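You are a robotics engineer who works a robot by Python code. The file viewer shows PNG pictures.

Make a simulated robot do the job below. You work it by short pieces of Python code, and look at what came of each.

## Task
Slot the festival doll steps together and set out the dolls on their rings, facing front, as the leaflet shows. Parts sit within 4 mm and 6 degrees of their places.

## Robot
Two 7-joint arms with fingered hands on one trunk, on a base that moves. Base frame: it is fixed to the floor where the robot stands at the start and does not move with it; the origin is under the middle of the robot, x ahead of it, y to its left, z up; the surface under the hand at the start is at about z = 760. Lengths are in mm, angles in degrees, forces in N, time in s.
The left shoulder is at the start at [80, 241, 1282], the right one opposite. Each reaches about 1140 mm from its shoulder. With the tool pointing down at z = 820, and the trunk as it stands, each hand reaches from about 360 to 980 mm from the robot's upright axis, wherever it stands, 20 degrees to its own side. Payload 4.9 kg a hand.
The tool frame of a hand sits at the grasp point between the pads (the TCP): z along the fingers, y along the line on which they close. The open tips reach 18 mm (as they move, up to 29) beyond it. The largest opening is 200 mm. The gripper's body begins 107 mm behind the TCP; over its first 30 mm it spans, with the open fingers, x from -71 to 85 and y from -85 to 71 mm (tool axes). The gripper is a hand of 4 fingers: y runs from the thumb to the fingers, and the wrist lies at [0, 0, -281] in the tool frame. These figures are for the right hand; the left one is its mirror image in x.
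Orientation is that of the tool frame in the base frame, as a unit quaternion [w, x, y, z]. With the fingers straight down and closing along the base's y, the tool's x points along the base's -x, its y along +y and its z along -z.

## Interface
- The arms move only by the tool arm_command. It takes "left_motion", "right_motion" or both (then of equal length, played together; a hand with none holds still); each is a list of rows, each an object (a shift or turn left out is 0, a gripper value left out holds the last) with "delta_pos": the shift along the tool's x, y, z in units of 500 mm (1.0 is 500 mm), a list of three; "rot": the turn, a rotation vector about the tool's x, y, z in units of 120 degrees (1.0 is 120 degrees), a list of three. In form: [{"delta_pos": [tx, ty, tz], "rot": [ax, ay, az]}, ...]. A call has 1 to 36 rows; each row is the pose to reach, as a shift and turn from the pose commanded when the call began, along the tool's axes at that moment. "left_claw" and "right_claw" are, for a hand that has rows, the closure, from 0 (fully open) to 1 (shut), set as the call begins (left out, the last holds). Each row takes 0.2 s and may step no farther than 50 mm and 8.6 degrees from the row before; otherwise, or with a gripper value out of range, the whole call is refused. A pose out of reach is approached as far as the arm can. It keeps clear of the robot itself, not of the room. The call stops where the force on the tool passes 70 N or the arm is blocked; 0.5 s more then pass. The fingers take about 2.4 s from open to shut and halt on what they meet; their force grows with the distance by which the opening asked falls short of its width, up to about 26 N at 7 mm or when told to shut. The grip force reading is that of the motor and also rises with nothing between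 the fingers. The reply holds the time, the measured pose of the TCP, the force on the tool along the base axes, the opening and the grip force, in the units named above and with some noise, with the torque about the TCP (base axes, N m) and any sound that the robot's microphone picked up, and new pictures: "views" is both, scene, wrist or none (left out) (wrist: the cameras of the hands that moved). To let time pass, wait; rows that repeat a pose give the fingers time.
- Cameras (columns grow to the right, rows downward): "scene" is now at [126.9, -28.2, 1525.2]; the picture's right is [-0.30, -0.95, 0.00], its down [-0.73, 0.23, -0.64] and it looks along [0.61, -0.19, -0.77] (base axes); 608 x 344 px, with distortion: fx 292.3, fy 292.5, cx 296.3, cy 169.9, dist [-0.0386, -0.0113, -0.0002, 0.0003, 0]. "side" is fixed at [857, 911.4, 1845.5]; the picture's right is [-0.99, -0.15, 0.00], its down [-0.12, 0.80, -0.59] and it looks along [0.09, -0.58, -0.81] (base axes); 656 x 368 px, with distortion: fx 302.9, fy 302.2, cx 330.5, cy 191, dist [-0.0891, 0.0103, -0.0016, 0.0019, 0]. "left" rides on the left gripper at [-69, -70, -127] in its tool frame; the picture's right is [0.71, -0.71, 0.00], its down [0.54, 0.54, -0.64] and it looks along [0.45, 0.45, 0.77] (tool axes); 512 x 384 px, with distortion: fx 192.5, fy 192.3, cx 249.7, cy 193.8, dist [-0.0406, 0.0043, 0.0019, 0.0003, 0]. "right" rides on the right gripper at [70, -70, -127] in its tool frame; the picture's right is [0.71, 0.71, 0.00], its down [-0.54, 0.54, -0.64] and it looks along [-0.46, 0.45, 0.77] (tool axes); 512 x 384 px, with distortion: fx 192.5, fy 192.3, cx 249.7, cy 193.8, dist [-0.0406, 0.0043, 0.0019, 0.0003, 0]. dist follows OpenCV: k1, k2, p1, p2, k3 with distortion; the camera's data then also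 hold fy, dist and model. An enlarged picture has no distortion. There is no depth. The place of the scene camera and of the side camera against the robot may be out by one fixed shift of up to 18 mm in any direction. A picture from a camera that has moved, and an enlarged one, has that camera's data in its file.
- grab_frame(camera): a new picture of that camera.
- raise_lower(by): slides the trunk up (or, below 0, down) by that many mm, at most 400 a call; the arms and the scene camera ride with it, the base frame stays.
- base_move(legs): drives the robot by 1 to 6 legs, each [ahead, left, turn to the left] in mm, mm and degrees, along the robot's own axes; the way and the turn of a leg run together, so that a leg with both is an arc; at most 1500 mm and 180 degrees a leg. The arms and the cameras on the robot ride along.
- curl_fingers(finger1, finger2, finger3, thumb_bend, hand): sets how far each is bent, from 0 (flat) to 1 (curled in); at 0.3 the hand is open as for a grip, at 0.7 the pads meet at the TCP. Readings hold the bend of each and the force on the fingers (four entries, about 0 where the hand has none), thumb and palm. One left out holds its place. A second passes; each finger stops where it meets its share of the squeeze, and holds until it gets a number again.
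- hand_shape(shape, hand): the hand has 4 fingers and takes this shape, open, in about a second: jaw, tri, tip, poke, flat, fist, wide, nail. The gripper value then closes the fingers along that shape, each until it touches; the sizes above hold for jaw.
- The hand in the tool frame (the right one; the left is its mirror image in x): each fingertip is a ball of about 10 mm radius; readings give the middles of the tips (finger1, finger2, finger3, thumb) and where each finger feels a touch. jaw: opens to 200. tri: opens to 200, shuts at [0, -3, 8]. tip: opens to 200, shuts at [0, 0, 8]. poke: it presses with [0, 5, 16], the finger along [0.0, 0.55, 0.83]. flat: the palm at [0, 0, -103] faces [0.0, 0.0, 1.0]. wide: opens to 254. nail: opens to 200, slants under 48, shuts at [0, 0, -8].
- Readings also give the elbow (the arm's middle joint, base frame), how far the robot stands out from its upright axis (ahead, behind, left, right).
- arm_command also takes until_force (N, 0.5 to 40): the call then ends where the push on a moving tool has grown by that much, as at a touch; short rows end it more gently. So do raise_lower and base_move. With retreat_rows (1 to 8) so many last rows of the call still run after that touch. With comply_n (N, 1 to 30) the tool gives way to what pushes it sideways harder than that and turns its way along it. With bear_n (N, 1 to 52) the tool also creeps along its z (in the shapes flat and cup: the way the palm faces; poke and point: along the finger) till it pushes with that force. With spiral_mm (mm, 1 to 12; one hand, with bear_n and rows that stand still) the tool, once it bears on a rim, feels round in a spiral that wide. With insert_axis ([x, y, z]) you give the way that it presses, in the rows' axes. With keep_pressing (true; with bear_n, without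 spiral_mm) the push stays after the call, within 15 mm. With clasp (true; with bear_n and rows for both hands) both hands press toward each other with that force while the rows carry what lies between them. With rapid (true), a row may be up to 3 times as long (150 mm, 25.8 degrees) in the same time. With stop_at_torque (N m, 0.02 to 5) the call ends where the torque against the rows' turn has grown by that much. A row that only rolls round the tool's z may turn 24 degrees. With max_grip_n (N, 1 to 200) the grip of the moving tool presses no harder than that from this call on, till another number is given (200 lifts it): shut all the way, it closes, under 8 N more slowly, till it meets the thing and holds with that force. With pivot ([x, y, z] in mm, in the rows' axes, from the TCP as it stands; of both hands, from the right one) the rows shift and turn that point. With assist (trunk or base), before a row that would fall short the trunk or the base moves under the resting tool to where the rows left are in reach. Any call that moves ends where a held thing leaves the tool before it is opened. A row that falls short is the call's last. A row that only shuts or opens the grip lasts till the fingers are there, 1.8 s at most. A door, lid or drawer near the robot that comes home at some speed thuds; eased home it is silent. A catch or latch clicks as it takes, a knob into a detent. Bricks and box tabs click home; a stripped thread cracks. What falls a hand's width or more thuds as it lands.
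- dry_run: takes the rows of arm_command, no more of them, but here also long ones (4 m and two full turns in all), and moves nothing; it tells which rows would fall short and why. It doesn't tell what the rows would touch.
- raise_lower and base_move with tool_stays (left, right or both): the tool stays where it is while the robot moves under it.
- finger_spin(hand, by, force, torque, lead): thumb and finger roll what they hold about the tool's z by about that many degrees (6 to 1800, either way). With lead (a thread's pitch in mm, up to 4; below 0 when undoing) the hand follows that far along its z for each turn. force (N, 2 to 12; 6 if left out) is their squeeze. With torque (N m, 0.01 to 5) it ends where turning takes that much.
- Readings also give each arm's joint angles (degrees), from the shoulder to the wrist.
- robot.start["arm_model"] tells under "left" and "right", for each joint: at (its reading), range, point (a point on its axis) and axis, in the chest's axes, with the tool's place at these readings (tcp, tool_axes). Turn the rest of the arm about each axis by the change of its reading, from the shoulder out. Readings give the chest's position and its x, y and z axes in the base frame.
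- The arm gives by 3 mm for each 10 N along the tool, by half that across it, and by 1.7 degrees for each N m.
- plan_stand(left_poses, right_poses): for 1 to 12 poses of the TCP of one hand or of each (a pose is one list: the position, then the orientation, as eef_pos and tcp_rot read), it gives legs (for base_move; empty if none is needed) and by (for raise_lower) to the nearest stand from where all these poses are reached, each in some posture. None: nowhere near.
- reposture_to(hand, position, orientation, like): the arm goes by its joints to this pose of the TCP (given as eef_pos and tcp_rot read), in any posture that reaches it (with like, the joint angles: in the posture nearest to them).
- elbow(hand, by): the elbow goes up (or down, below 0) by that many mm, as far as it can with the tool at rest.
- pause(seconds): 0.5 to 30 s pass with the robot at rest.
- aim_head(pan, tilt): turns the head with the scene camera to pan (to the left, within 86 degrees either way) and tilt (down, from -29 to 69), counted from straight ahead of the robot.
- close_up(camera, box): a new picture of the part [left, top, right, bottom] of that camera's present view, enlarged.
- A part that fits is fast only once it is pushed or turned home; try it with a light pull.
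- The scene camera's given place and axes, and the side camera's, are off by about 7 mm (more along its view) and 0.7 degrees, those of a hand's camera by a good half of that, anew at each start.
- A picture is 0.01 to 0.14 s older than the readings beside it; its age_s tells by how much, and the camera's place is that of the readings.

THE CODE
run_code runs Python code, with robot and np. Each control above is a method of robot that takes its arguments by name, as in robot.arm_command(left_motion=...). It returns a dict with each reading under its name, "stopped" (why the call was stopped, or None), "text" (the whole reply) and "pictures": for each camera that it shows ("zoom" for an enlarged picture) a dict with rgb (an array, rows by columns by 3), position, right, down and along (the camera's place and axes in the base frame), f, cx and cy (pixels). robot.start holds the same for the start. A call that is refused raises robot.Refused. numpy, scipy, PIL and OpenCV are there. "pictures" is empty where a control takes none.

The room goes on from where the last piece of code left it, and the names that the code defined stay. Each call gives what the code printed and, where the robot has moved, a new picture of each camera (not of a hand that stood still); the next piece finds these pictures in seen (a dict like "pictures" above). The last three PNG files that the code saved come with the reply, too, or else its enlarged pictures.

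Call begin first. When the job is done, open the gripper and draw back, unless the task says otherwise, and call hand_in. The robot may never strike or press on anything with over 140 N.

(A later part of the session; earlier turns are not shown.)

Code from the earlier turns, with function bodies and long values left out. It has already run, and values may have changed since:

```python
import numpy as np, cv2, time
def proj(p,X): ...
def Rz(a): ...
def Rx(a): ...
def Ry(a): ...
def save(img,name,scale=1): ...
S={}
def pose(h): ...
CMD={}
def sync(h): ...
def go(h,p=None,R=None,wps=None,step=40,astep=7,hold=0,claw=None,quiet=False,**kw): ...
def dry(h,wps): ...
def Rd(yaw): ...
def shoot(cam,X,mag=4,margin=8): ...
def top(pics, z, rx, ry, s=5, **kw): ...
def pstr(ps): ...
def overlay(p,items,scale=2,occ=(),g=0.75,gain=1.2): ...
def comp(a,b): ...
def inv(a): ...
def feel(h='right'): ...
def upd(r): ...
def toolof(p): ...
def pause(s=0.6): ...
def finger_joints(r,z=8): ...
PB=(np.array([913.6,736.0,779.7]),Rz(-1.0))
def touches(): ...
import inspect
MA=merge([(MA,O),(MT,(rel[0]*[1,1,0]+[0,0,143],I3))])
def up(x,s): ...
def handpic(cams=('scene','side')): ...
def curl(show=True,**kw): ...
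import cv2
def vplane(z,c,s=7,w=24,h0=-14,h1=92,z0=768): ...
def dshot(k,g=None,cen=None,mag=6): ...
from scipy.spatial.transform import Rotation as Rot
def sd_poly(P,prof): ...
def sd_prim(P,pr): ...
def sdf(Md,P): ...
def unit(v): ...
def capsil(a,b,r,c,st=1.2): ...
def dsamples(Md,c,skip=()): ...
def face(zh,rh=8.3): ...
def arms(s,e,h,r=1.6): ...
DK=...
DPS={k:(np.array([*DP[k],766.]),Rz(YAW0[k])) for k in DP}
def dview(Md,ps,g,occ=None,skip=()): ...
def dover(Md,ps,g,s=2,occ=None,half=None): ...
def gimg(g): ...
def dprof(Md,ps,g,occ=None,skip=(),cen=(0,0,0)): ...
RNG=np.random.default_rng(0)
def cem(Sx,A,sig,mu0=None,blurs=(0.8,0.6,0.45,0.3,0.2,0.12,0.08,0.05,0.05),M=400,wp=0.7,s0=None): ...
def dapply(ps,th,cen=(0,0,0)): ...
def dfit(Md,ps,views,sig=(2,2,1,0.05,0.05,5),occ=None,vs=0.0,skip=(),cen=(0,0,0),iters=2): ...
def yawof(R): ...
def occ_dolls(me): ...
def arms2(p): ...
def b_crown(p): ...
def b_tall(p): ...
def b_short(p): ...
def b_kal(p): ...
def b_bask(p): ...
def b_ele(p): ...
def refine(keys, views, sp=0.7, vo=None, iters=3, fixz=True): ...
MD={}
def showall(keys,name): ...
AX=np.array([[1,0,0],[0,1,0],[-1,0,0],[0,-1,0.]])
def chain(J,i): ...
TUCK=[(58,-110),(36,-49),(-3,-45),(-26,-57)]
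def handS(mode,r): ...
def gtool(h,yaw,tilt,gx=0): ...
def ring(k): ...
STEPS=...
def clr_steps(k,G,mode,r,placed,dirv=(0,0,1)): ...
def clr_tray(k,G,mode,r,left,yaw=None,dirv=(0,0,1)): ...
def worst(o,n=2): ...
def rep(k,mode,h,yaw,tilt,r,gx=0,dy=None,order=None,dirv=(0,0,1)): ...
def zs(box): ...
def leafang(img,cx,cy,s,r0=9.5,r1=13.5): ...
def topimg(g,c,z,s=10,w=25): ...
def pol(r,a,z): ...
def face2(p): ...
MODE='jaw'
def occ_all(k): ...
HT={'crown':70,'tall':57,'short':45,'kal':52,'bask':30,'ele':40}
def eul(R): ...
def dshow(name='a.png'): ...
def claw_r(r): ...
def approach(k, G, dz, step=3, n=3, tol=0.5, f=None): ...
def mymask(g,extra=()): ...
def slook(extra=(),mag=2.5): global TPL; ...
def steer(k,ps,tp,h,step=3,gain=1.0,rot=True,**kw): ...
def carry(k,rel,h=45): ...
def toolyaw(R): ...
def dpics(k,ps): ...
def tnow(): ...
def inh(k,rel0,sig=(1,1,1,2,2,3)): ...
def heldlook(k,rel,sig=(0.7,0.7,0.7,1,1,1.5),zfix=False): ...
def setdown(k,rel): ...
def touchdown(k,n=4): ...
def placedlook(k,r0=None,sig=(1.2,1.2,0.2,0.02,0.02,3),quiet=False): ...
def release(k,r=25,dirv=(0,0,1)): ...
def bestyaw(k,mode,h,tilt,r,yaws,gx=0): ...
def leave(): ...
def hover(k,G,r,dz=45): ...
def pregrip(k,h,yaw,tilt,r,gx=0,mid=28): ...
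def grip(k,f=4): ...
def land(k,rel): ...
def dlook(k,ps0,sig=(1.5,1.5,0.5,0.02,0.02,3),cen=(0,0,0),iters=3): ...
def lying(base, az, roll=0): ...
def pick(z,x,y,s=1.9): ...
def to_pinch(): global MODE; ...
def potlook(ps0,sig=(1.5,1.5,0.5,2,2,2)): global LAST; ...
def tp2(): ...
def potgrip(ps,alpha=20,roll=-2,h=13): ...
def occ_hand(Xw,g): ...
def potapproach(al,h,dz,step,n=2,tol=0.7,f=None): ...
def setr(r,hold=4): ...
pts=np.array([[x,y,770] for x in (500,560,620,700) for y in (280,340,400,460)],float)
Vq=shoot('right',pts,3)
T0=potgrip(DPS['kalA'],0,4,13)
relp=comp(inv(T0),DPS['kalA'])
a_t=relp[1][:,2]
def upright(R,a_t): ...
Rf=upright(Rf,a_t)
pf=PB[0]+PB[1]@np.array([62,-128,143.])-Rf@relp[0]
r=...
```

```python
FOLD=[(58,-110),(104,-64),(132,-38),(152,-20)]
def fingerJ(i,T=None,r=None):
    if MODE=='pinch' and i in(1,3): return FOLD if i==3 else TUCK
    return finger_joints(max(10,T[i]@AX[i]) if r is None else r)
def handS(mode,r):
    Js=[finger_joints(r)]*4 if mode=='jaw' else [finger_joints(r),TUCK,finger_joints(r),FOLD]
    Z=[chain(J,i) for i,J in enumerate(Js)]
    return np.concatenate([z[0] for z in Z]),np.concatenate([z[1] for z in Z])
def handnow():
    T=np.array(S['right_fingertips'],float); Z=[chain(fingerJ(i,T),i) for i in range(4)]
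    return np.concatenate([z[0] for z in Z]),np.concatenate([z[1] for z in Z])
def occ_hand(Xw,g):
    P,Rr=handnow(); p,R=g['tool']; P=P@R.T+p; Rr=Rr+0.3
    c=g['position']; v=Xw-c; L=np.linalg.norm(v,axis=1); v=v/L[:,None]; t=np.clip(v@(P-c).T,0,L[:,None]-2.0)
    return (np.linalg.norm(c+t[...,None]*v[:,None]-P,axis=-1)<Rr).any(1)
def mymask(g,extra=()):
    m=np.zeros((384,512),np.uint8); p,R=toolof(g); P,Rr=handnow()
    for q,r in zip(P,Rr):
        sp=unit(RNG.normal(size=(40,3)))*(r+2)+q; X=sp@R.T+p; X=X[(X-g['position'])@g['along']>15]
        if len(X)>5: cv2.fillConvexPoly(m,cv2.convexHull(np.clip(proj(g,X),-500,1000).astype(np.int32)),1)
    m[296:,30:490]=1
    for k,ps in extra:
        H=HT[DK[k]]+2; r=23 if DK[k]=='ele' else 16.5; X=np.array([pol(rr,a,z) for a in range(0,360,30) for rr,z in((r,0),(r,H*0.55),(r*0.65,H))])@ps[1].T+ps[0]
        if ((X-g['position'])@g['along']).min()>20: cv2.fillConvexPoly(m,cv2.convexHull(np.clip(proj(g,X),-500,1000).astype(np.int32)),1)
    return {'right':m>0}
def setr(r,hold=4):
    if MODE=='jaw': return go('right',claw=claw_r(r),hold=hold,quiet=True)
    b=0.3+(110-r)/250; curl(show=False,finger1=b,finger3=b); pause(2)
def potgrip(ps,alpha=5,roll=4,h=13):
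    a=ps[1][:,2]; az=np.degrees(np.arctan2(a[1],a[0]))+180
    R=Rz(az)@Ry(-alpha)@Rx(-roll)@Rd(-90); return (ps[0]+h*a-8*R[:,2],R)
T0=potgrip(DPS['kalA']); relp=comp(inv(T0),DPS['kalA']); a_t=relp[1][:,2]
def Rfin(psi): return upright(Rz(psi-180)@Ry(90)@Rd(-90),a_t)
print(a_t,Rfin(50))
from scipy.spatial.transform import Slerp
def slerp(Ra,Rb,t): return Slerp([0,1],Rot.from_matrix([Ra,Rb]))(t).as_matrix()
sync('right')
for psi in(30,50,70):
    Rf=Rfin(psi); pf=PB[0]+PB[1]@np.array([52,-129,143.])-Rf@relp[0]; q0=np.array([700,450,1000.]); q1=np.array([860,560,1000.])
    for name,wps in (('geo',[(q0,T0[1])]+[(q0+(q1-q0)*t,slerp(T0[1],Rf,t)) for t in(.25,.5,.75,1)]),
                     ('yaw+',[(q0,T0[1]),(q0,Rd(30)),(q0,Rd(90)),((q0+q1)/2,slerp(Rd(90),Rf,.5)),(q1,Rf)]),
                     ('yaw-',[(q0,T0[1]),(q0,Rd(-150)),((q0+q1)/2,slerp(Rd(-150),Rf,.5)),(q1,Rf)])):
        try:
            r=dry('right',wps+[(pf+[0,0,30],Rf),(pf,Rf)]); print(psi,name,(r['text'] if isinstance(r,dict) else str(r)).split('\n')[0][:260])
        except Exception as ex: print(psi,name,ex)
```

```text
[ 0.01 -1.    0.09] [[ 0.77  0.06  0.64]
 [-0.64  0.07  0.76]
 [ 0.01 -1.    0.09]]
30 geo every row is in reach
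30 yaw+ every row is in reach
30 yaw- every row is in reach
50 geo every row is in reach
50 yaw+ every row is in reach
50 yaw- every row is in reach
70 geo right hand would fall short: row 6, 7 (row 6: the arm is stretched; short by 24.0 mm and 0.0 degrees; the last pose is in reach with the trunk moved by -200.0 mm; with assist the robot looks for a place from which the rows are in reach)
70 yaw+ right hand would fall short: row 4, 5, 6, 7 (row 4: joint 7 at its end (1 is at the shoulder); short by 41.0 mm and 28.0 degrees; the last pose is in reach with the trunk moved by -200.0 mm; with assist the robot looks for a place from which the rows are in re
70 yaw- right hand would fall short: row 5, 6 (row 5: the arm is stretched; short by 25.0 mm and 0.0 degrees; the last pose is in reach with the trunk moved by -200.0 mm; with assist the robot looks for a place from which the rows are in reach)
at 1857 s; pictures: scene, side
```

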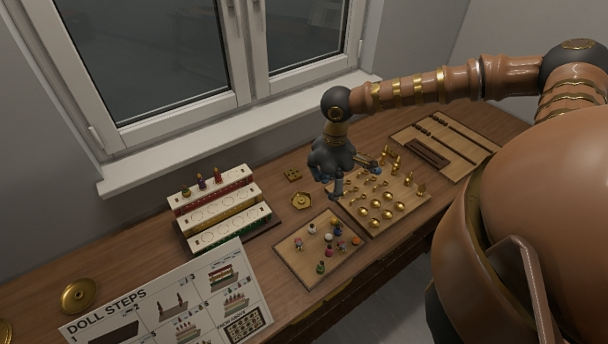

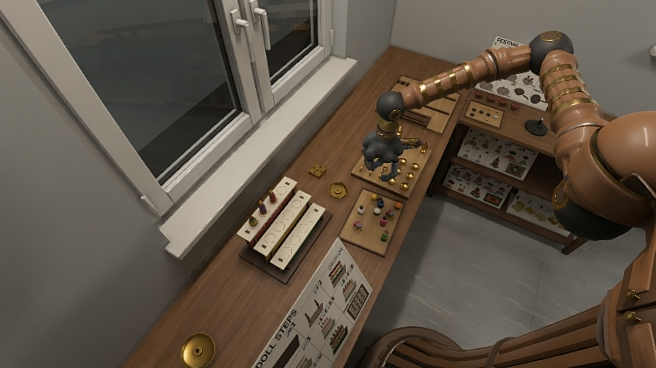

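```python
Rf=Rfin(50); SPOT=np.array([52,-129,143.]); pf=PB[0]+PB[1]@SPOT-Rf@relp[0]
P,Rr=handS('pinch',28); Pb=(P@Rf.T+pf-PB[0])@PB[1]; d=sdf(STEPS,Pb)-Rr; print('finger clearance to steps',d.min(),d.argmin(),np.round(d.reshape(4,27).min(1),1))
q0=np.array([700,450,960.]); q1=np.array([860,540,985.])
go('right',q0,T0[1],step=15,quiet=True)
for t in(.25,.5,.75,1):
    r=go('right',q0+(q1-q0)*t,slerp(T0[1],Rf,t),step=12,astep=4,quiet=True); print(t,S['right_joint angles'],S['right_elbow'],r['stopped'],np.round(pose('right')[0]-CMD['right'][0],1))
r=go('right',wps=[(pf+[0,0,45],Rf),(pf+[0,0,25],Rf)],step=8,hold=2,until_force=6); print(S['right_joint angles'],S['right_elbow'])
tp,info,V=slook(); print(pstr(tp),info['inl'],info['n']); save(overlay(V[0],[(MA,tp)],2),'a.png')
upd(robot.aim_head(pan=-25,tilt=45)); save(handpic(),'b.png')
```

```text
finger clearance to steps 1.6262340258232175 80 [  1.8  16.2   1.6 100.9]
0.25 [75.3, 78.5, -104.8, 88.4, 105.6, -76.7, 11.8] [452.6, 132.1, 1332.3] None [ 1.2 -0.9  1. ]
0.5 [70.3, 68.3, -98.8, 63.9, 128.6, -86.2, 21.2] [491.1, 159.7, 1263.4] None [ 0.8 -1.3 -1.2]
0.75 [72.3, 54.7, -89.6, 56.5, 140.8, -84.2, 43.5] [482.1, 206.5, 1180.1] None [ 0.6  1.4 -0.8]
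1 [84.7, 36.7, -83.9, 70.3, 139.6, -63.5, 73.1] [424.1, 300.0, 1080.3] None [ 2.3 -1.2 -0.3]
r p=[959.12 600.02 958.6 ] zyx=[-175.42  -39.86   96.52] F=[ 0.08 -0.5   0.1 ] M=[-0.02 -0.04  0.01] w=143.0 g=0.0
[60.9, 36.7, -68.2, 54.6, 140.7, -62.1, 67.6] [535.2, 302.0, 1085.1]
t=[914.49 735.48 778.66] rxyz=[ 0.03 -0.02 -0.88] 0.7111553784860558 502
at 1879 s; pictures: scene, right, side, a.png, b.png
```

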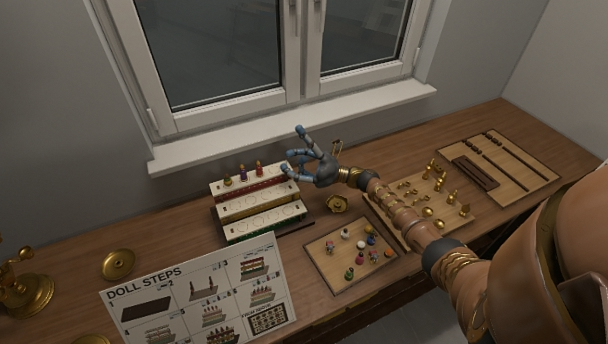

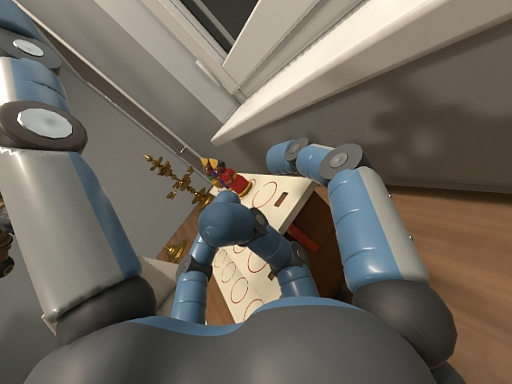

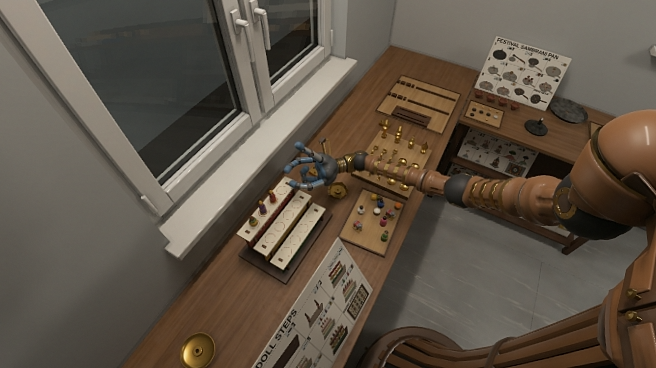

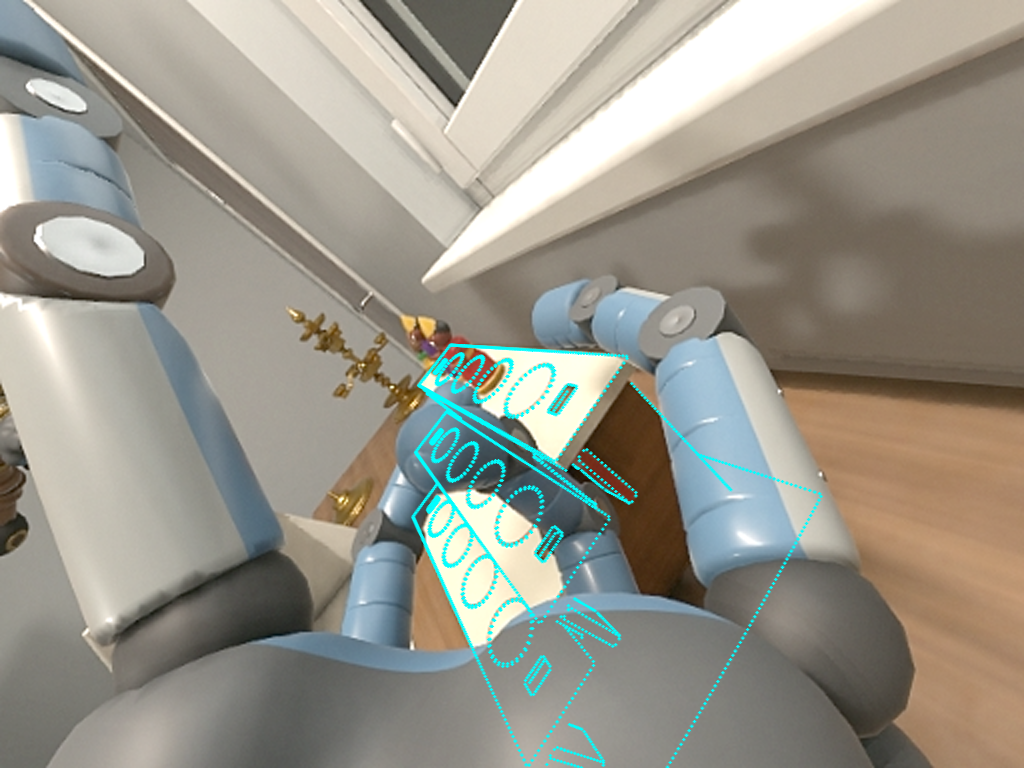

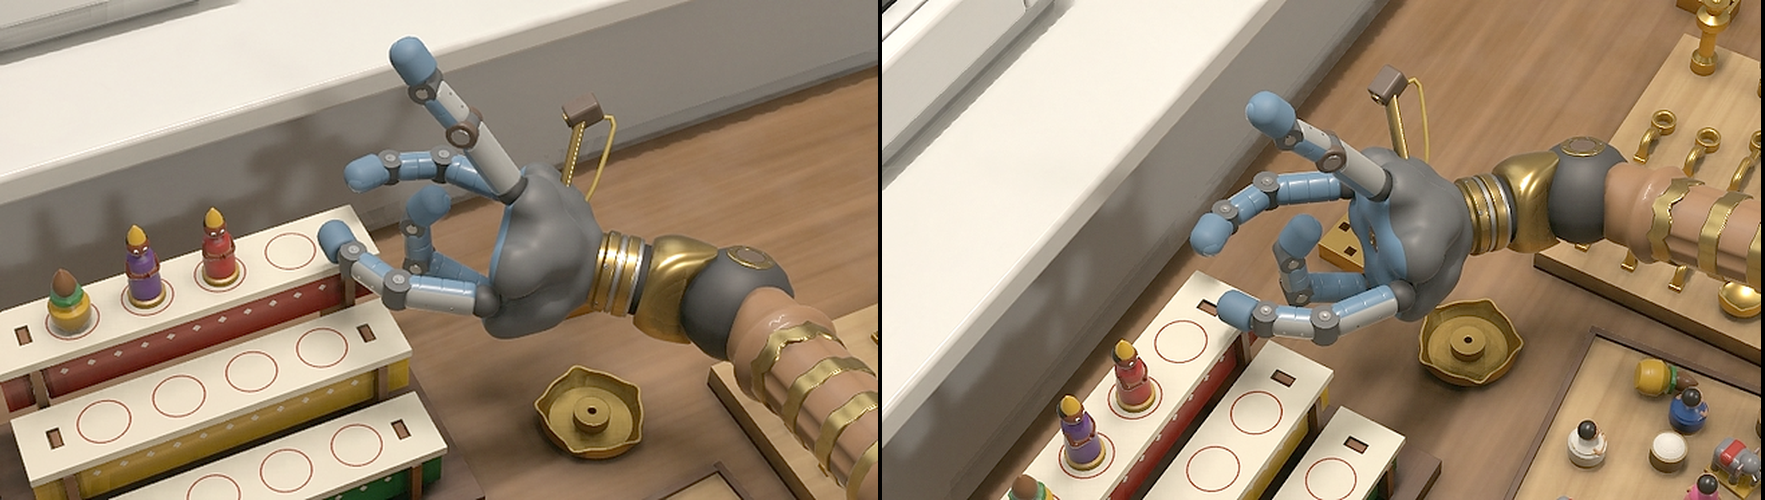

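```python
go('right',wps=[(pf+[0,0,50],Rf),(q1,Rf)],step=10,quiet=True)
for t in(.75,.5,.25,0): go('right',q0+(q1-q0)*t,slerp(T0[1],Rf,t),step=15,astep=5,quiet=True)
setr(27.5); print(S['right_fingertips'])
def potapproach(al,h,dz,step,n=2,tol=0.7,f=None,roll=4):
    for it in range(n+1):
        ps,t,rel=potlook(DPS['kalA'],sig=(1.2,1.2,0.4,1,1,1)); W=potgrip(ps,al,roll,h); e=W[0]+[0,0,dz]-t[0]; print('    err',e)
        if it==n or np.abs(e).max()<tol: break
        p,R=CMD['right']; r=go('right',p+e*(1 if np.linalg.norm(e)>2.5 else 0.7),R,step=step,quiet=True,**(dict(until_force=f) if f else dict(hold=2))); pause(0.5)
        if r['stopped']: feel(); return False
    return True
go('right',T0[0]+[0,0,55],T0[1],step=10,hold=3,max_grip_n=6)
ok=potapproach(5,13,32,4,n=2,tol=1.2) and potapproach(5,13,16,2,n=3,tol=0.9,f=3.5)
feel(); dshow()
```

```text
[[26.9, -0.3, 8.0], [-0.1, -26.1, -56.4], [-28.1, 0.7, 8.3], [0.3, -152.1, -19.9]]
r p=[685.82 414.99 846.9 ] zyx=[-64.39  -6.08  -1.49] F=[ 0.15  0.16 -0.2 ] M=[-0.06 -0.01  0.06] w=142.4 g=0.0
  pot belly [688.24 413.77 782.91] axis [-0.89 -0.43 -0.16] | in tool [ 3.01 -4.61 63.37] [-0.   -1.    0.08] sc 0.40
    err [  0.44  -0.71 -23.64]
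  pot belly [687.27 413.81 782.95] axis [-0.88 -0.44 -0.17] | in tool [ 1.51 -1.09 38.02] [-0.   -1.    0.08] sc 0.42
    err [1.57 0.15 1.97]
  pot belly [687.03 413.76 783.08] axis [-0.89 -0.44 -0.16] | in tool [ 2.68 -2.54 40.62] [-0.   -1.    0.08] sc 0.41
    err [-0.02  0.52 -0.83]
  pot belly [687.03 413.77 783.11] axis [-0.89 -0.44 -0.16] | in tool [ 2.69 -2.53 40.59] [-0.   -1.    0.08] sc 0.41
    err [ -0.02   0.53 -16.8 ]
  pot belly [687.64 413.75 783.07] axis [-0.88 -0.44 -0.16] | in tool [ 0.85 -2.24 24.21] [-0.   -1.    0.08] sc 0.41
    err [-0.65 -0.61 -0.36]
r p=[687.7  414.82 808.5 ] zyx=[-64.39  -6.08  -1.49] F=[-0.79 -1.03  0.4 ] M=[-0.03 -0.02 -0.03] w=142.4 g=0.1 tips [[26.9, -0.3, 8.0], [-0.1, -26.1, -56.4], [-28.1, 0.7, 8.3], [0.3, -152.1, -19.9]] ff [0.1, 0.1, 0.0, 0.0, 0.0, 0.0] touch None
at 1906 s; pictures: scene, right, side, a.png
```

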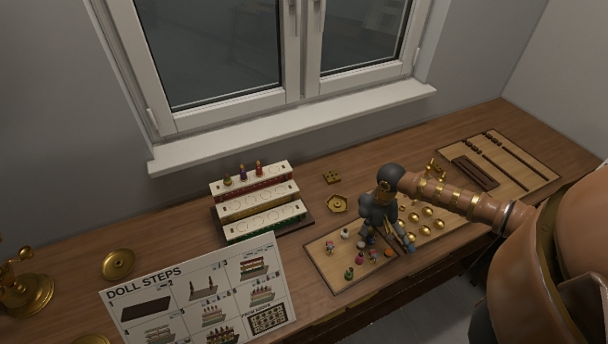

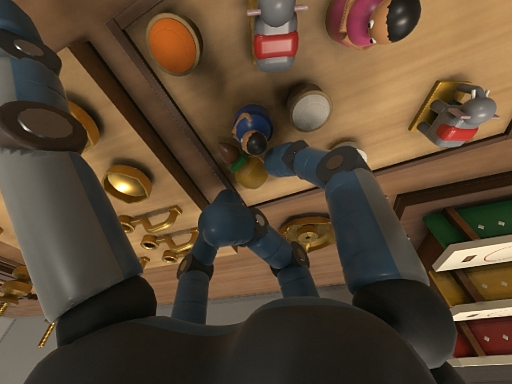

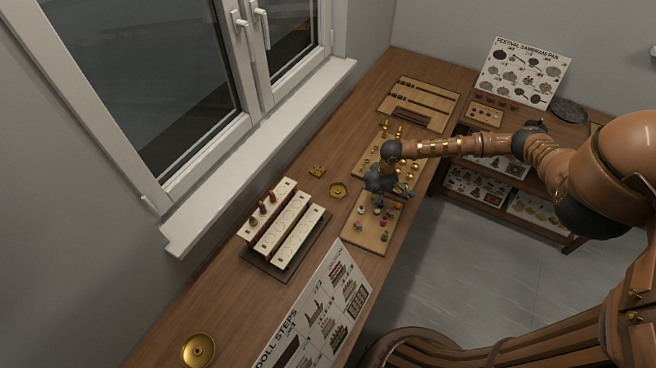

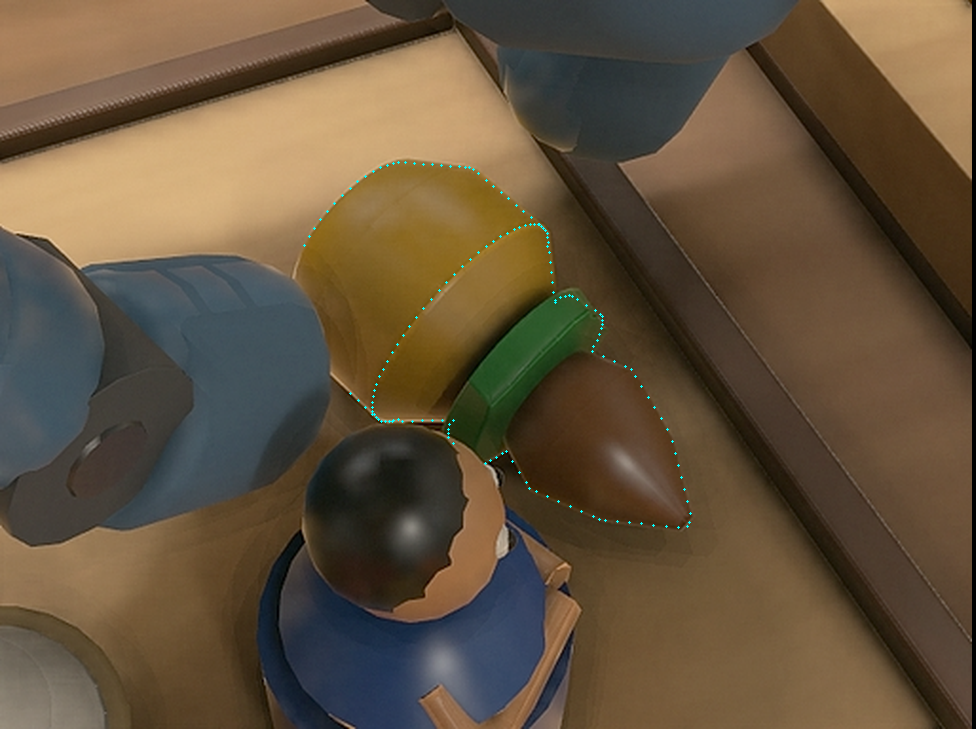

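```python
ok=potapproach(5,13,-0.7,1.0,n=3,tol=0.7,f=3.5); feel(); dshow('b.png')
def pinch(n=6):
    r=curl(show=False,finger1=0.7,finger3=0.7)
    for i in range(n):
        pause(1); print('  ',S['right_fingertips'][0],S['right_fingertips'][2],S['right_finger forces'],S['right_force'])
    feel()
if ok:
    pinch(); ps,t,rel=potlook(LAST[1],sig=(1.2,1.2,1,2,2,2)); dshow()
```

```text
pot belly [687.64 413.74 783.06] axis [-0.88 -0.44 -0.16] | in tool [ 0.84 -2.25 24.22] [-0.   -1.    0.08] sc 0.41
    err [ -0.65  -0.63 -17.07]
  pot belly [688.45 412.55 783.41] axis [-0.89 -0.43 -0.18] | in tool [-0.64  0.96  8.3 ] [ 0.   -1.    0.09] sc 0.36
    err [ 1.17 -0.16 -0.87]
  pot belly [688.13 413.67 782.88] axis [-0.89 -0.43 -0.17] | in tool [ 1.24 -1.27  5.93] [ 0.   -1.    0.08] sc 0.42
    err [-1.92  0.63  1.16]
  pot belly [689.27 412.   783.16] axis [-0.88 -0.44 -0.16] | in tool [-0.7   0.03  5.9 ] [-0.   -1.    0.08] sc 0.36
    err [ 0.08 -0.57  1.44]
r p=[686.59 413.46 789.3 ] zyx=[-64.39  -6.12  -1.39] F=[0.07 0.98 2.5 ] M=[ 0.05 -0.   -0.01] w=141.8 g=0.9 tips [[26.9, -0.3, 8.0], [-0.1, -26.1, -56.4], [-27.5, -1.5, 7.6], [0.3, -152.1, -19.9]] ff [1.5, 0.0, 0.2, 0.1, 0.0, 0.0] touch [[24.8, -5.5, 18.9], None, None, None]
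   [23.2, 0.1, 8.2] [-22.9, -0.9, 8.9] [2.2, 0.0, 1.2, 0.0, 0.1, 0.1] [0.4, -0.3, 1.8]
   [23.2, 0.1, 8.2] [-22.9, -0.9, 8.9] [2.4, 0.1, 1.2, 0.1, 0.0, 0.1] [-0.6, 0.3, 1.5]
   [23.2, 0.1, 8.2] [-22.9, -0.9, 8.9] [2.3, 0.1, 1.3, 0.0, 0.0, 0.2] [0.2, 0.7, 1.5]
   [23.2, 0.1, 8.2] [-22.9, -0.9, 8.9] [2.4, 0.0, 1.2, 0.1, 0.1, 0.0] [-1.0, 0.0, 2.3]
   [23.2, 0.1, 8.2] [-22.9, -0.9, 8.9] [2.3, 0.0, 1.2, 0.0, 0.0, 0.0] [-0.3, 1.1, 1.8]
   [23.2, 0.1, 8.2] [-22.9, -0.9, 8.9] [2.7, 0.0, 1.2, 0.1, 0.0, 0.0] [0.1, 0.2, 1.4]
r p=[686.65 413.59 789.6 ] zyx=[-64.39  -6.12  -1.39] F=[0.03 0.22 1.4 ] M=[ 0.06 -0.01 -0.02] w=141.8 g=2.5 tips [[23.2, 0.1, 8.2], [-0.1, -26.1, -56.4], [-22.9, -0.9, 8.9], [0.3, -152.1, -19.9]] ff [2.7, 0.0, 1.2, 0.1, 0.0, 0.0] touch [[17.9, -3.7, 15.0], None, [-13.5, -0.8, 8.5], None]
  pot belly [688.94 412.97 782.88] axis [-0.89 -0.44 -0.16] | in tool [0.1  0.04 6.67] [-0.   -1.    0.07] sc 0.47
at 1924 s; pictures: scene, right, side, b.png, a.png
```

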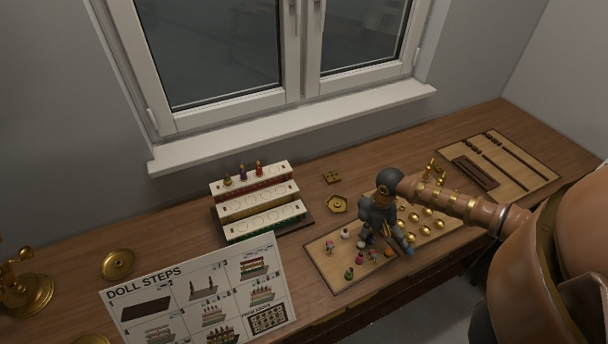

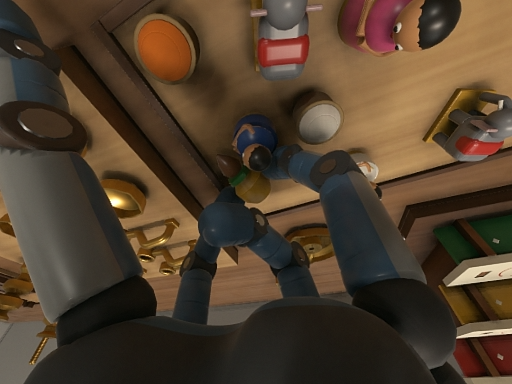

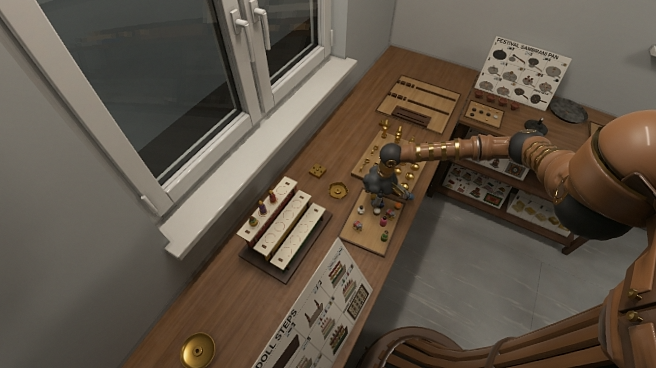

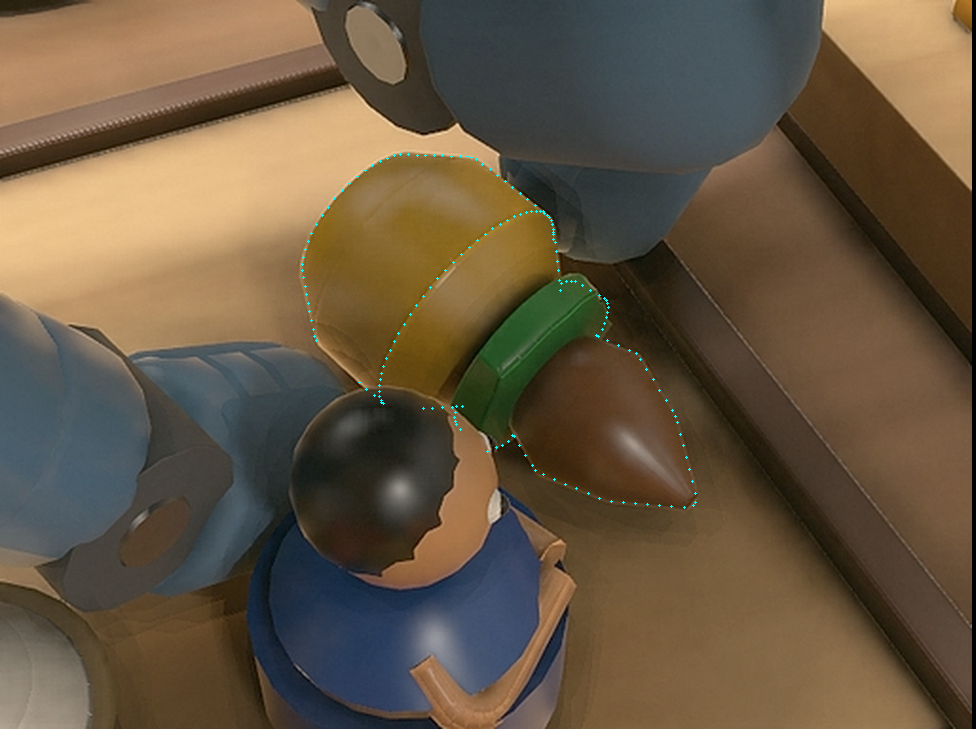

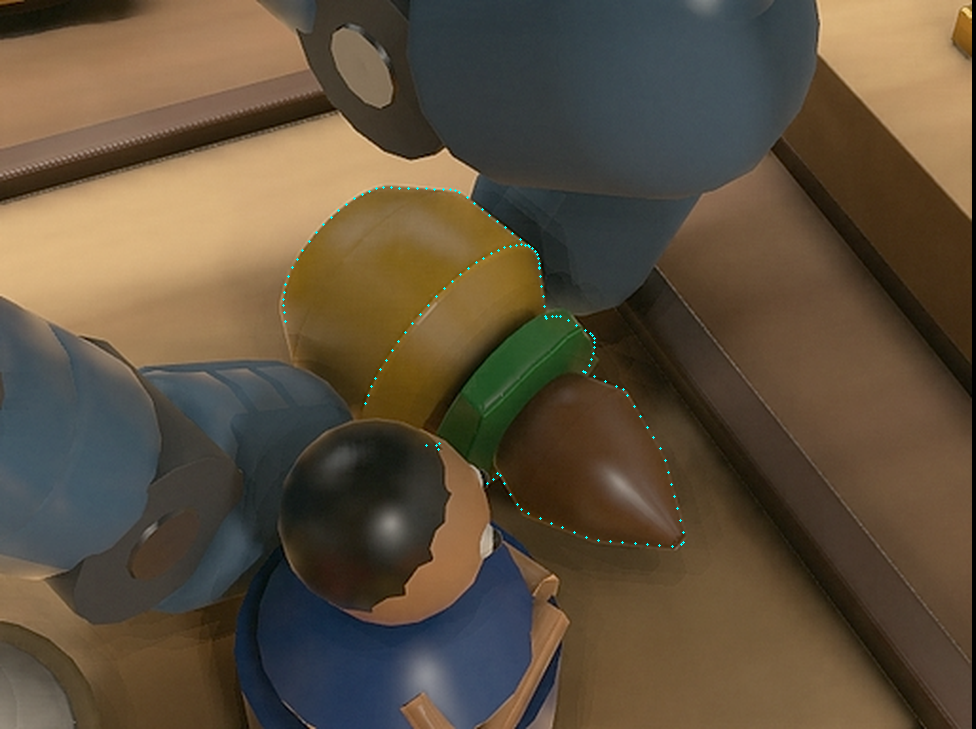

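```python
p,R=CMD['right']; go('right',p+[0,0,1.5],R,step=0.5,hold=2); feel()
pinch(4); ps,t,rel=potlook(LAST[1],sig=(1.2,1.2,1,2,2,2))
```

```text
r p=[687.13 414.62 789.6 ] zyx=[-64.39  -6.23  -1.43] F=[0.64 0.87 0.1 ] M=[-0.03 -0.02 -0.01] w=141.8 g=0.9
r p=[687.13 414.62 789.6 ] zyx=[-64.39  -6.23  -1.43] F=[0.64 0.87 0.1 ] M=[-0.03 -0.02 -0.01] w=141.8 g=0.9 tips [[24.8, -0.3, 9.1], [-0.1, -26.1, -56.4], [-22.9, -0.9, 8.9], [0.3, -152.1, -19.9]] ff [1.1, 0.0, 1.1, 0.0, 0.0, 0.0] touch [[14.5, -0.1, 8.4], None, [-13.4, 0.2, 8.1], None]
   [23.8, -0.1, 9.3] [-22.9, -0.9, 8.9] [1.9, 0.0, 1.2, 0.0, 0.1, 0.1] [0.5, 0.9, 2.3]
   [23.8, -0.1, 9.3] [-22.9, -0.9, 8.9] [1.9, 0.0, 1.2, 0.0, 0.0, 0.0] [-0.5, -0.4, 2.4]
   [23.8, -0.1, 9.3] [-22.9, -0.9, 8.9] [1.9, 0.0, 1.2, 0.0, 0.0, 0.1] [-0.4, -0.1, 0.3]
   [23.8, -0.1, 9.3] [-22.9, -0.9, 8.9] [1.8, 0.0, 1.3, 0.1, 0.1, 0.0] [-0.8, -0.3, 0.3]
r p=[687.1  414.71 789.9 ] zyx=[-64.39  -6.23  -1.43] F=[-0.65 -0.56  0.3 ] M=[ 0.04 -0.01  0.02] w=141.9 g=1.6 tips [[23.8, -0.1, 9.3], [-0.1, -26.1, -56.4], [-22.9, -0.9, 8.9], [0.3, -152.1, -19.9]] ff [1.8, 0.0, 1.3, 0.1, 0.1, 0.0] touch [[17.0, -1.8, 14.3], None, [-13.9, -0.4, 9.0], None]
  pot belly [686.86 412.56 782.2 ] axis [-0.88 -0.44 -0.17] | in tool [0.01 0.25 7.77] [-0.   -1.    0.08] sc 0.45
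at 1931 s; pictures: scene, side, 2882_zoom.png
```

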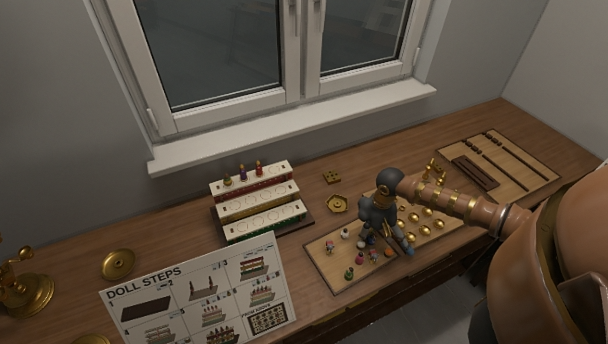

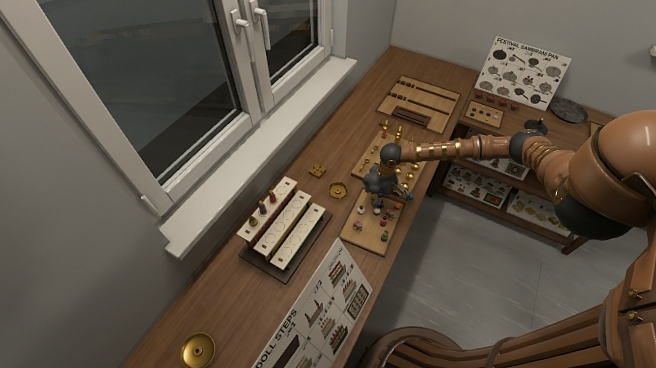

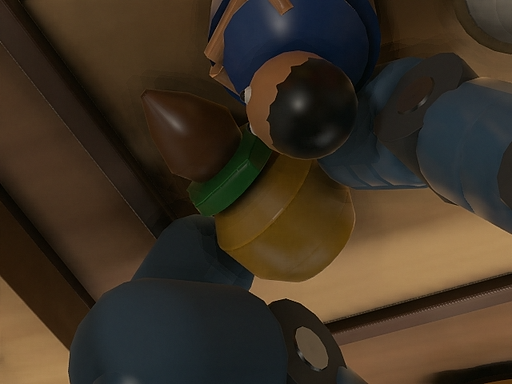

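```python
p,R=CMD['right']; go('right',p+[0,0,0.6],R,step=0.5,hold=2,max_grip_n=15); feel()
pinch(3); ps,t,rel=potlook(LAST[1],sig=(1.2,1.2,1,2,2,2))
p,R=CMD['right']; r=go('right',p+[1,0,8],R,step=1,hold=2); feel()
for i in range(3):
    ps,t,rel=potlook(comp(tnow(),rel),sig=(1,1,1,2,2,2)); pause(4); print(S['right_finger forces'],touches())
dshow()
```

```text
r p=[686.82 413.44 790.3 ] zyx=[-64.39  -6.23  -1.43] F=[-0.13  0.06  0.4 ] M=[ 0.    0.   -0.01] w=141.9 g=0.7
r p=[686.82 413.44 790.3 ] zyx=[-64.39  -6.23  -1.43] F=[-0.13  0.06  0.4 ] M=[ 0.    0.   -0.01] w=141.9 g=0.7 tips [[24.2, -0.3, 9.6], [-0.1, -26.1, -56.4], [-22.9, -0.9, 8.9], [0.3, -152.1, -19.9]] ff [1.0, 0.1, 1.0, 0.0, 0.1, 0.0] touch [[14.5, -0.1, 9.3], None, [-14.4, -0.1, 8.8], None]
   [23.6, -0.2, 10.6] [-21.2, -0.9, 10.8] [3.6, 0.1, 2.7, 0.0, 0.0, 0.1] [0.3, 0.4, 2.1]
   [23.6, -0.2, 10.6] [-21.2, -0.9, 10.8] [3.5, 0.0, 2.6, 0.0, 0.1, 0.1] [-0.3, -0.5, 1.7]
   [23.6, -0.2, 10.6] [-21.2, -0.9, 10.8] [3.5, 0.0, 2.7, 0.0, 0.0, 0.0] [-1.0, 0.6, 2.4]
r p=[686.26 414.09 791.5 ] zyx=[-64.39  -6.23  -1.43] F=[-1.14  0.22  2.4 ] M=[0.03 0.01 0.01] w=142.0 g=2.7 tips [[23.6, -0.2, 10.6], [-0.1, -26.1, -56.4], [-21.2, -0.9, 10.8], [0.3, -152.1, -19.9]] ff [3.5, 0.0, 2.7, 0.0, 0.0, 0.0] touch [[17.3, -1.8, 13.8], None, [-14.1, -0.1, 10.4], None]
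  pot belly [687.78 414.16 782.25] axis [-0.89 -0.44 -0.15] | in tool [0.01 0.44 9.17] [-0.   -1.    0.06] sc 0.46
r p=[688.75 414.57 800.  ] zyx=[-64.39  -6.23  -1.43] F=[-0.1   0.28 -0.6 ] M=[-0.03 -0.01  0.04] w=142.1 g=2.0
r p=[688.75 414.57 800.  ] zyx=[-64.39  -6.23  -1.43] F=[-0.1   0.28 -0.6 ] M=[-0.03 -0.01  0.04] w=142.1 g=2.0 tips [[23.6, -0.2, 10.6], [-0.1, -26.1, -56.4], [-21.2, -0.9, 10.8], [0.3, -152.1, -19.9]] ff [2.2, 0.0, 2.2, 0.0, 0.1, 0.0] touch [[14.8, 0.8, 10.7], None, [-13.7, -0.5, 10.0], None]
  pot belly [687.93 414.43 790.19] axis [-0.89 -0.44 -0.16] | in tool [ 0.78 -0.06  9.23] [-0.   -1.    0.07] sc 0.48
[2.1, 0.0, 2.2, 0.0, 0.0, 0.0] [[683.1, 428.2, 788.3], None, [696.0, 401.4, 791.1], None]
  pot belly [687.93 414.45 790.19] axis [-0.89 -0.44 -0.16] | in tool [ 0.79 -0.07  9.22] [-0.   -1.    0.07] sc 0.49
[2.2, 0.0, 2.1, 0.0, 0.1, 0.0] [[683.1, 427.8, 787.9], None, [695.9, 401.7, 791.2], None]
  pot belly [687.92 414.45 790.2 ] axis [-0.89 -0.44 -0.16] | in tool [ 0.79 -0.07  9.21] [-0.   -1.    0.07] sc 0.49
[2.3, 0.0, 2.3, 0.1, 0.1, 0.0] [[683.2, 427.6, 788.4], None, [695.5, 401.5, 791.0], None]
at 1951 s; pictures: scene, right, side, a.png
```

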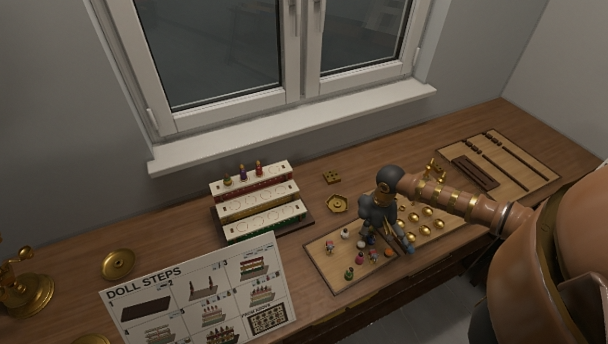

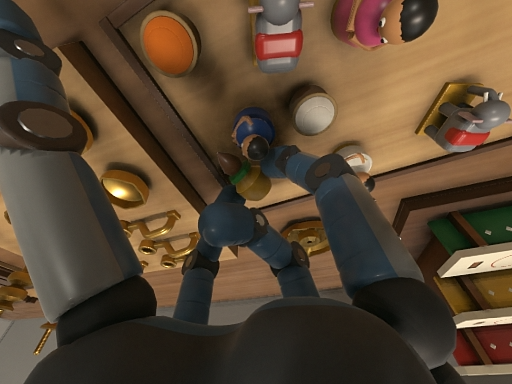

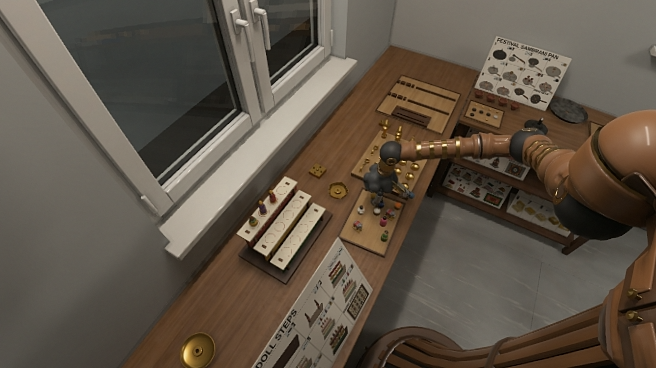

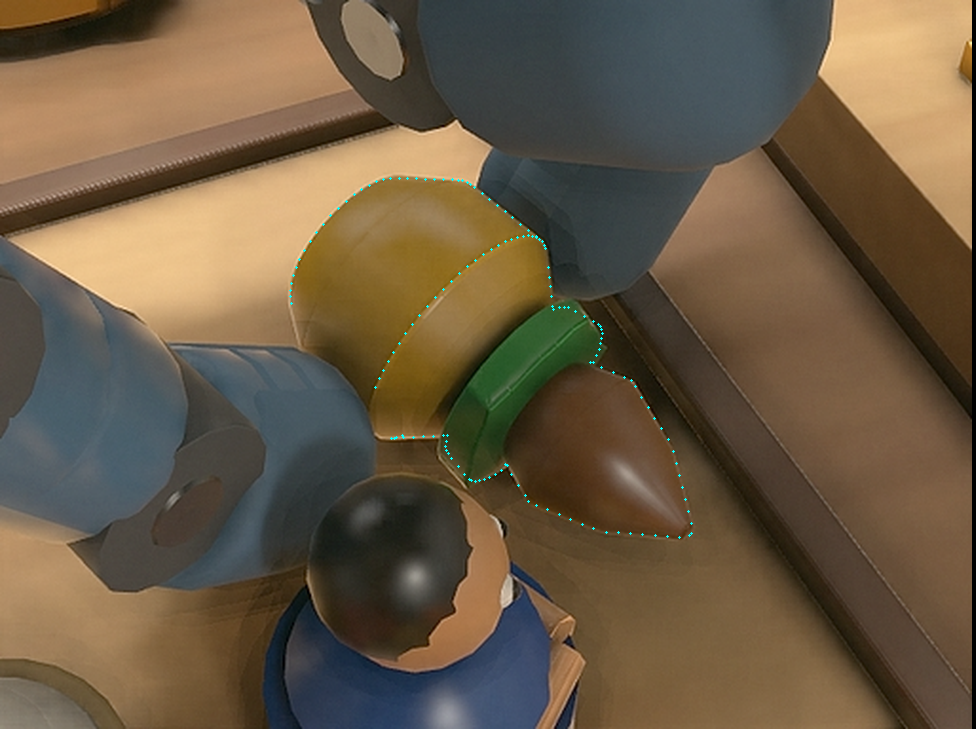

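```python
pinch(2); ps,t,rel=potlook(comp(tnow(),rel),sig=(1,1,1,2,2,2))
p,R=CMD['right']; p=p+[2,0,0]
r=go('right',wps=[(p+[0,0,14],R),(p,R),(p+[0,0,14],R),(p,R),(p+[0,0,14],R),(p,R),(p+[0,0,14],R)],step=7,hold=2); print(r['stopped'])
ps,t,rel=potlook(comp(tnow(),rel),sig=(1,1,1,2,2,2)); feel()
```

```text
[23.0, -0.7, 11.6] [-22.5, -0.2, 12.1] [2.0, 0.0, 2.1, 0.0, 0.0, 0.0] [0.4, 0.9, -0.1]
   [23.0, -0.7, 11.6] [-22.5, -0.2, 12.1] [2.1, 0.1, 2.1, 0.0, 0.0, 0.0] [0.4, 0.2, -0.9]
r p=[688.75 414.57 799.9 ] zyx=[-64.39  -6.23  -1.43] F=[ 0.31  0.32 -0.9 ] M=[ 0.02 -0.   -0.01] w=142.3 g=1.7 tips [[23.0, -0.7, 11.6], [-0.1, -26.1, -56.4], [-22.5, -0.2, 12.1], [0.3, -152.1, -19.9]] ff [2.1, 0.1, 2.1, 0.0, 0.0, 0.0] touch [[14.7, -0.7, 13.2], None, [-14.5, -0.3, 12.4], None]
  pot belly [687.77 414.63 788.57] axis [-0.88 -0.44 -0.16] | in tool [ 1.13 -0.26 10.81] [-0.01 -1.    0.08] sc 0.46
r p=[689.52 415.06 814.5 ] zyx=[-64.39  -6.23  -1.43] F=[-0.23  0.34  0.8 ] M=[-0.01  0.02  0.  ] w=142.2 g=2.4
None
  pot belly [690.52 416.46 801.19] axis [-0.88 -0.44 -0.17] | in tool [ 0.8  -0.04 11.07] [-0.01 -1.    0.08] sc 0.46
r p=[689.52 415.06 814.5 ] zyx=[-64.39  -6.23  -1.43] F=[-0.23  0.34  0.8 ] M=[-0.01  0.02  0.  ] w=142.2 g=2.4 tips [[23.0, -0.7, 11.6], [-0.1, -26.1, -56.4], [-22.5, -0.2, 12.1], [0.3, -152.1, -19.9]] ff [2.1, 0.1, 2.1, 0.0, 0.0, 0.1] touch [[14.7, 0.0, 12.5], None, [-14.7, 0.5, 12.1], None]
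at 1958 s; pictures: scene, right, side, 2910_zoom.png, 2914_zoom.png
```

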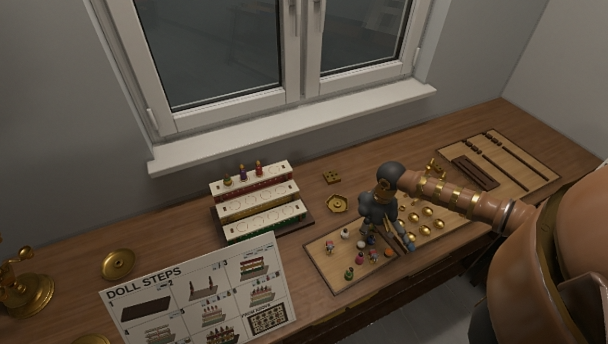

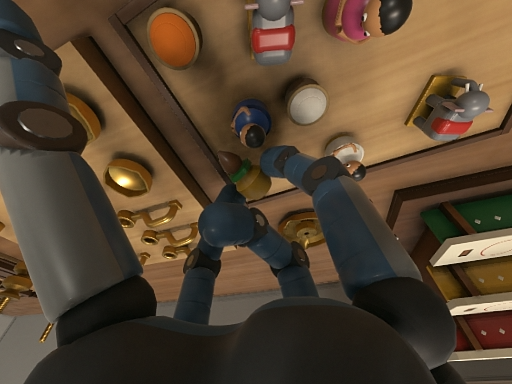

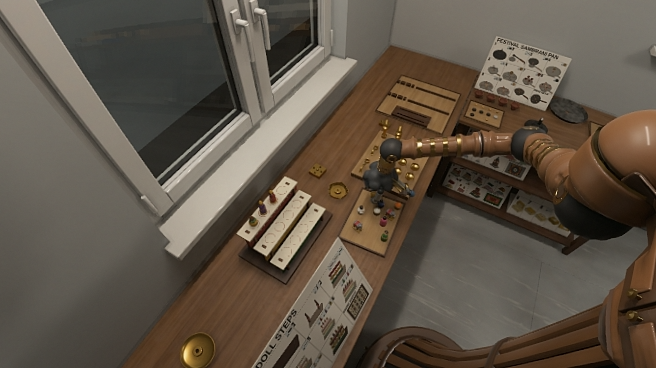

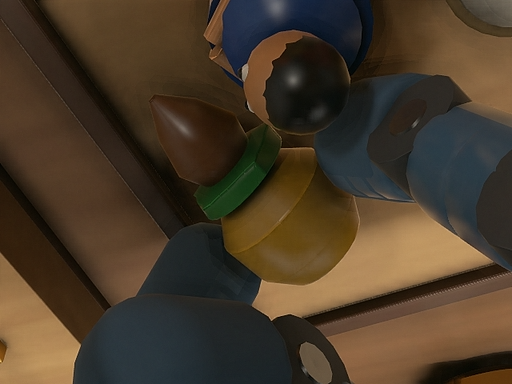

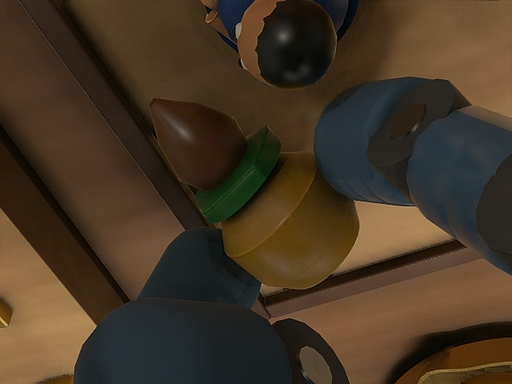

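```python
def held_ok(r=None):
    ff=S['right_finger forces']; ok=(r is None or not r['stopped']) and ff[0]>0.7 and ff[2]>0.7
    assert ok, ('LOST?',r and r['stopped'],ff)
def chk():
    global rel
    ps,t,rel=potlook(comp(tnow(),rel),sig=(0.7,0.7,0.7,2,2,2)); held_ok(); return ps,t
p,R=CMD['right']
held_ok(go('right',p+[3,0,35],R,step=4,hold=1,quiet=True)); chk()
held_ok(go('right',[700,440,900],R,step=8,hold=1,quiet=True)); chk()
held_ok(go('right',q0,T0[1],step=8,hold=1,quiet=True))
for t_ in(.25,.5,.75,1):
    held_ok(go('right',q0+(q1-q0)*t_,slerp(T0[1],Rf,t_),step=8,astep=3,hold=1,quiet=True)); ps,t=chk()
dshow()
```

```text
pot belly [694.38 413.48 837.38] axis [-0.88 -0.44 -0.16] | in tool [ 0.88 -0.03 11.32] [-0.   -1.    0.08] sc 0.50
  pot belly [703.34 439.02 886.65] axis [-0.88 -0.44 -0.17] | in tool [ 0.75  0.04 11.32] [-0.   -1.    0.08] sc 0.50
  pot belly [738.38 479.25 956.54] axis [-1.    0.05  0.06] | in tool [ 0.85 -0.03 11.14] [-0.   -1.    0.09] sc 0.47
  pot belly [779.38 506.4  967.23] axis [-0.81  0.36  0.47] | in tool [ 0.9  -0.08 11.12] [-0.   -1.    0.08] sc 0.49
  pot belly [823.65 527.6  976.45] axis [-0.41  0.34  0.85] | in tool [ 0.97 -0.13 11.02] [-0.   -1.    0.08] sc 0.52
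  pot belly [869.11 546.78 984.99] axis [-0.02 -0.02  1.  ] | in tool [ 1.06 -0.12 10.89] [ 0.   -1.    0.07] sc 0.56
at 1980 s; pictures: scene, right, side, a.png
```

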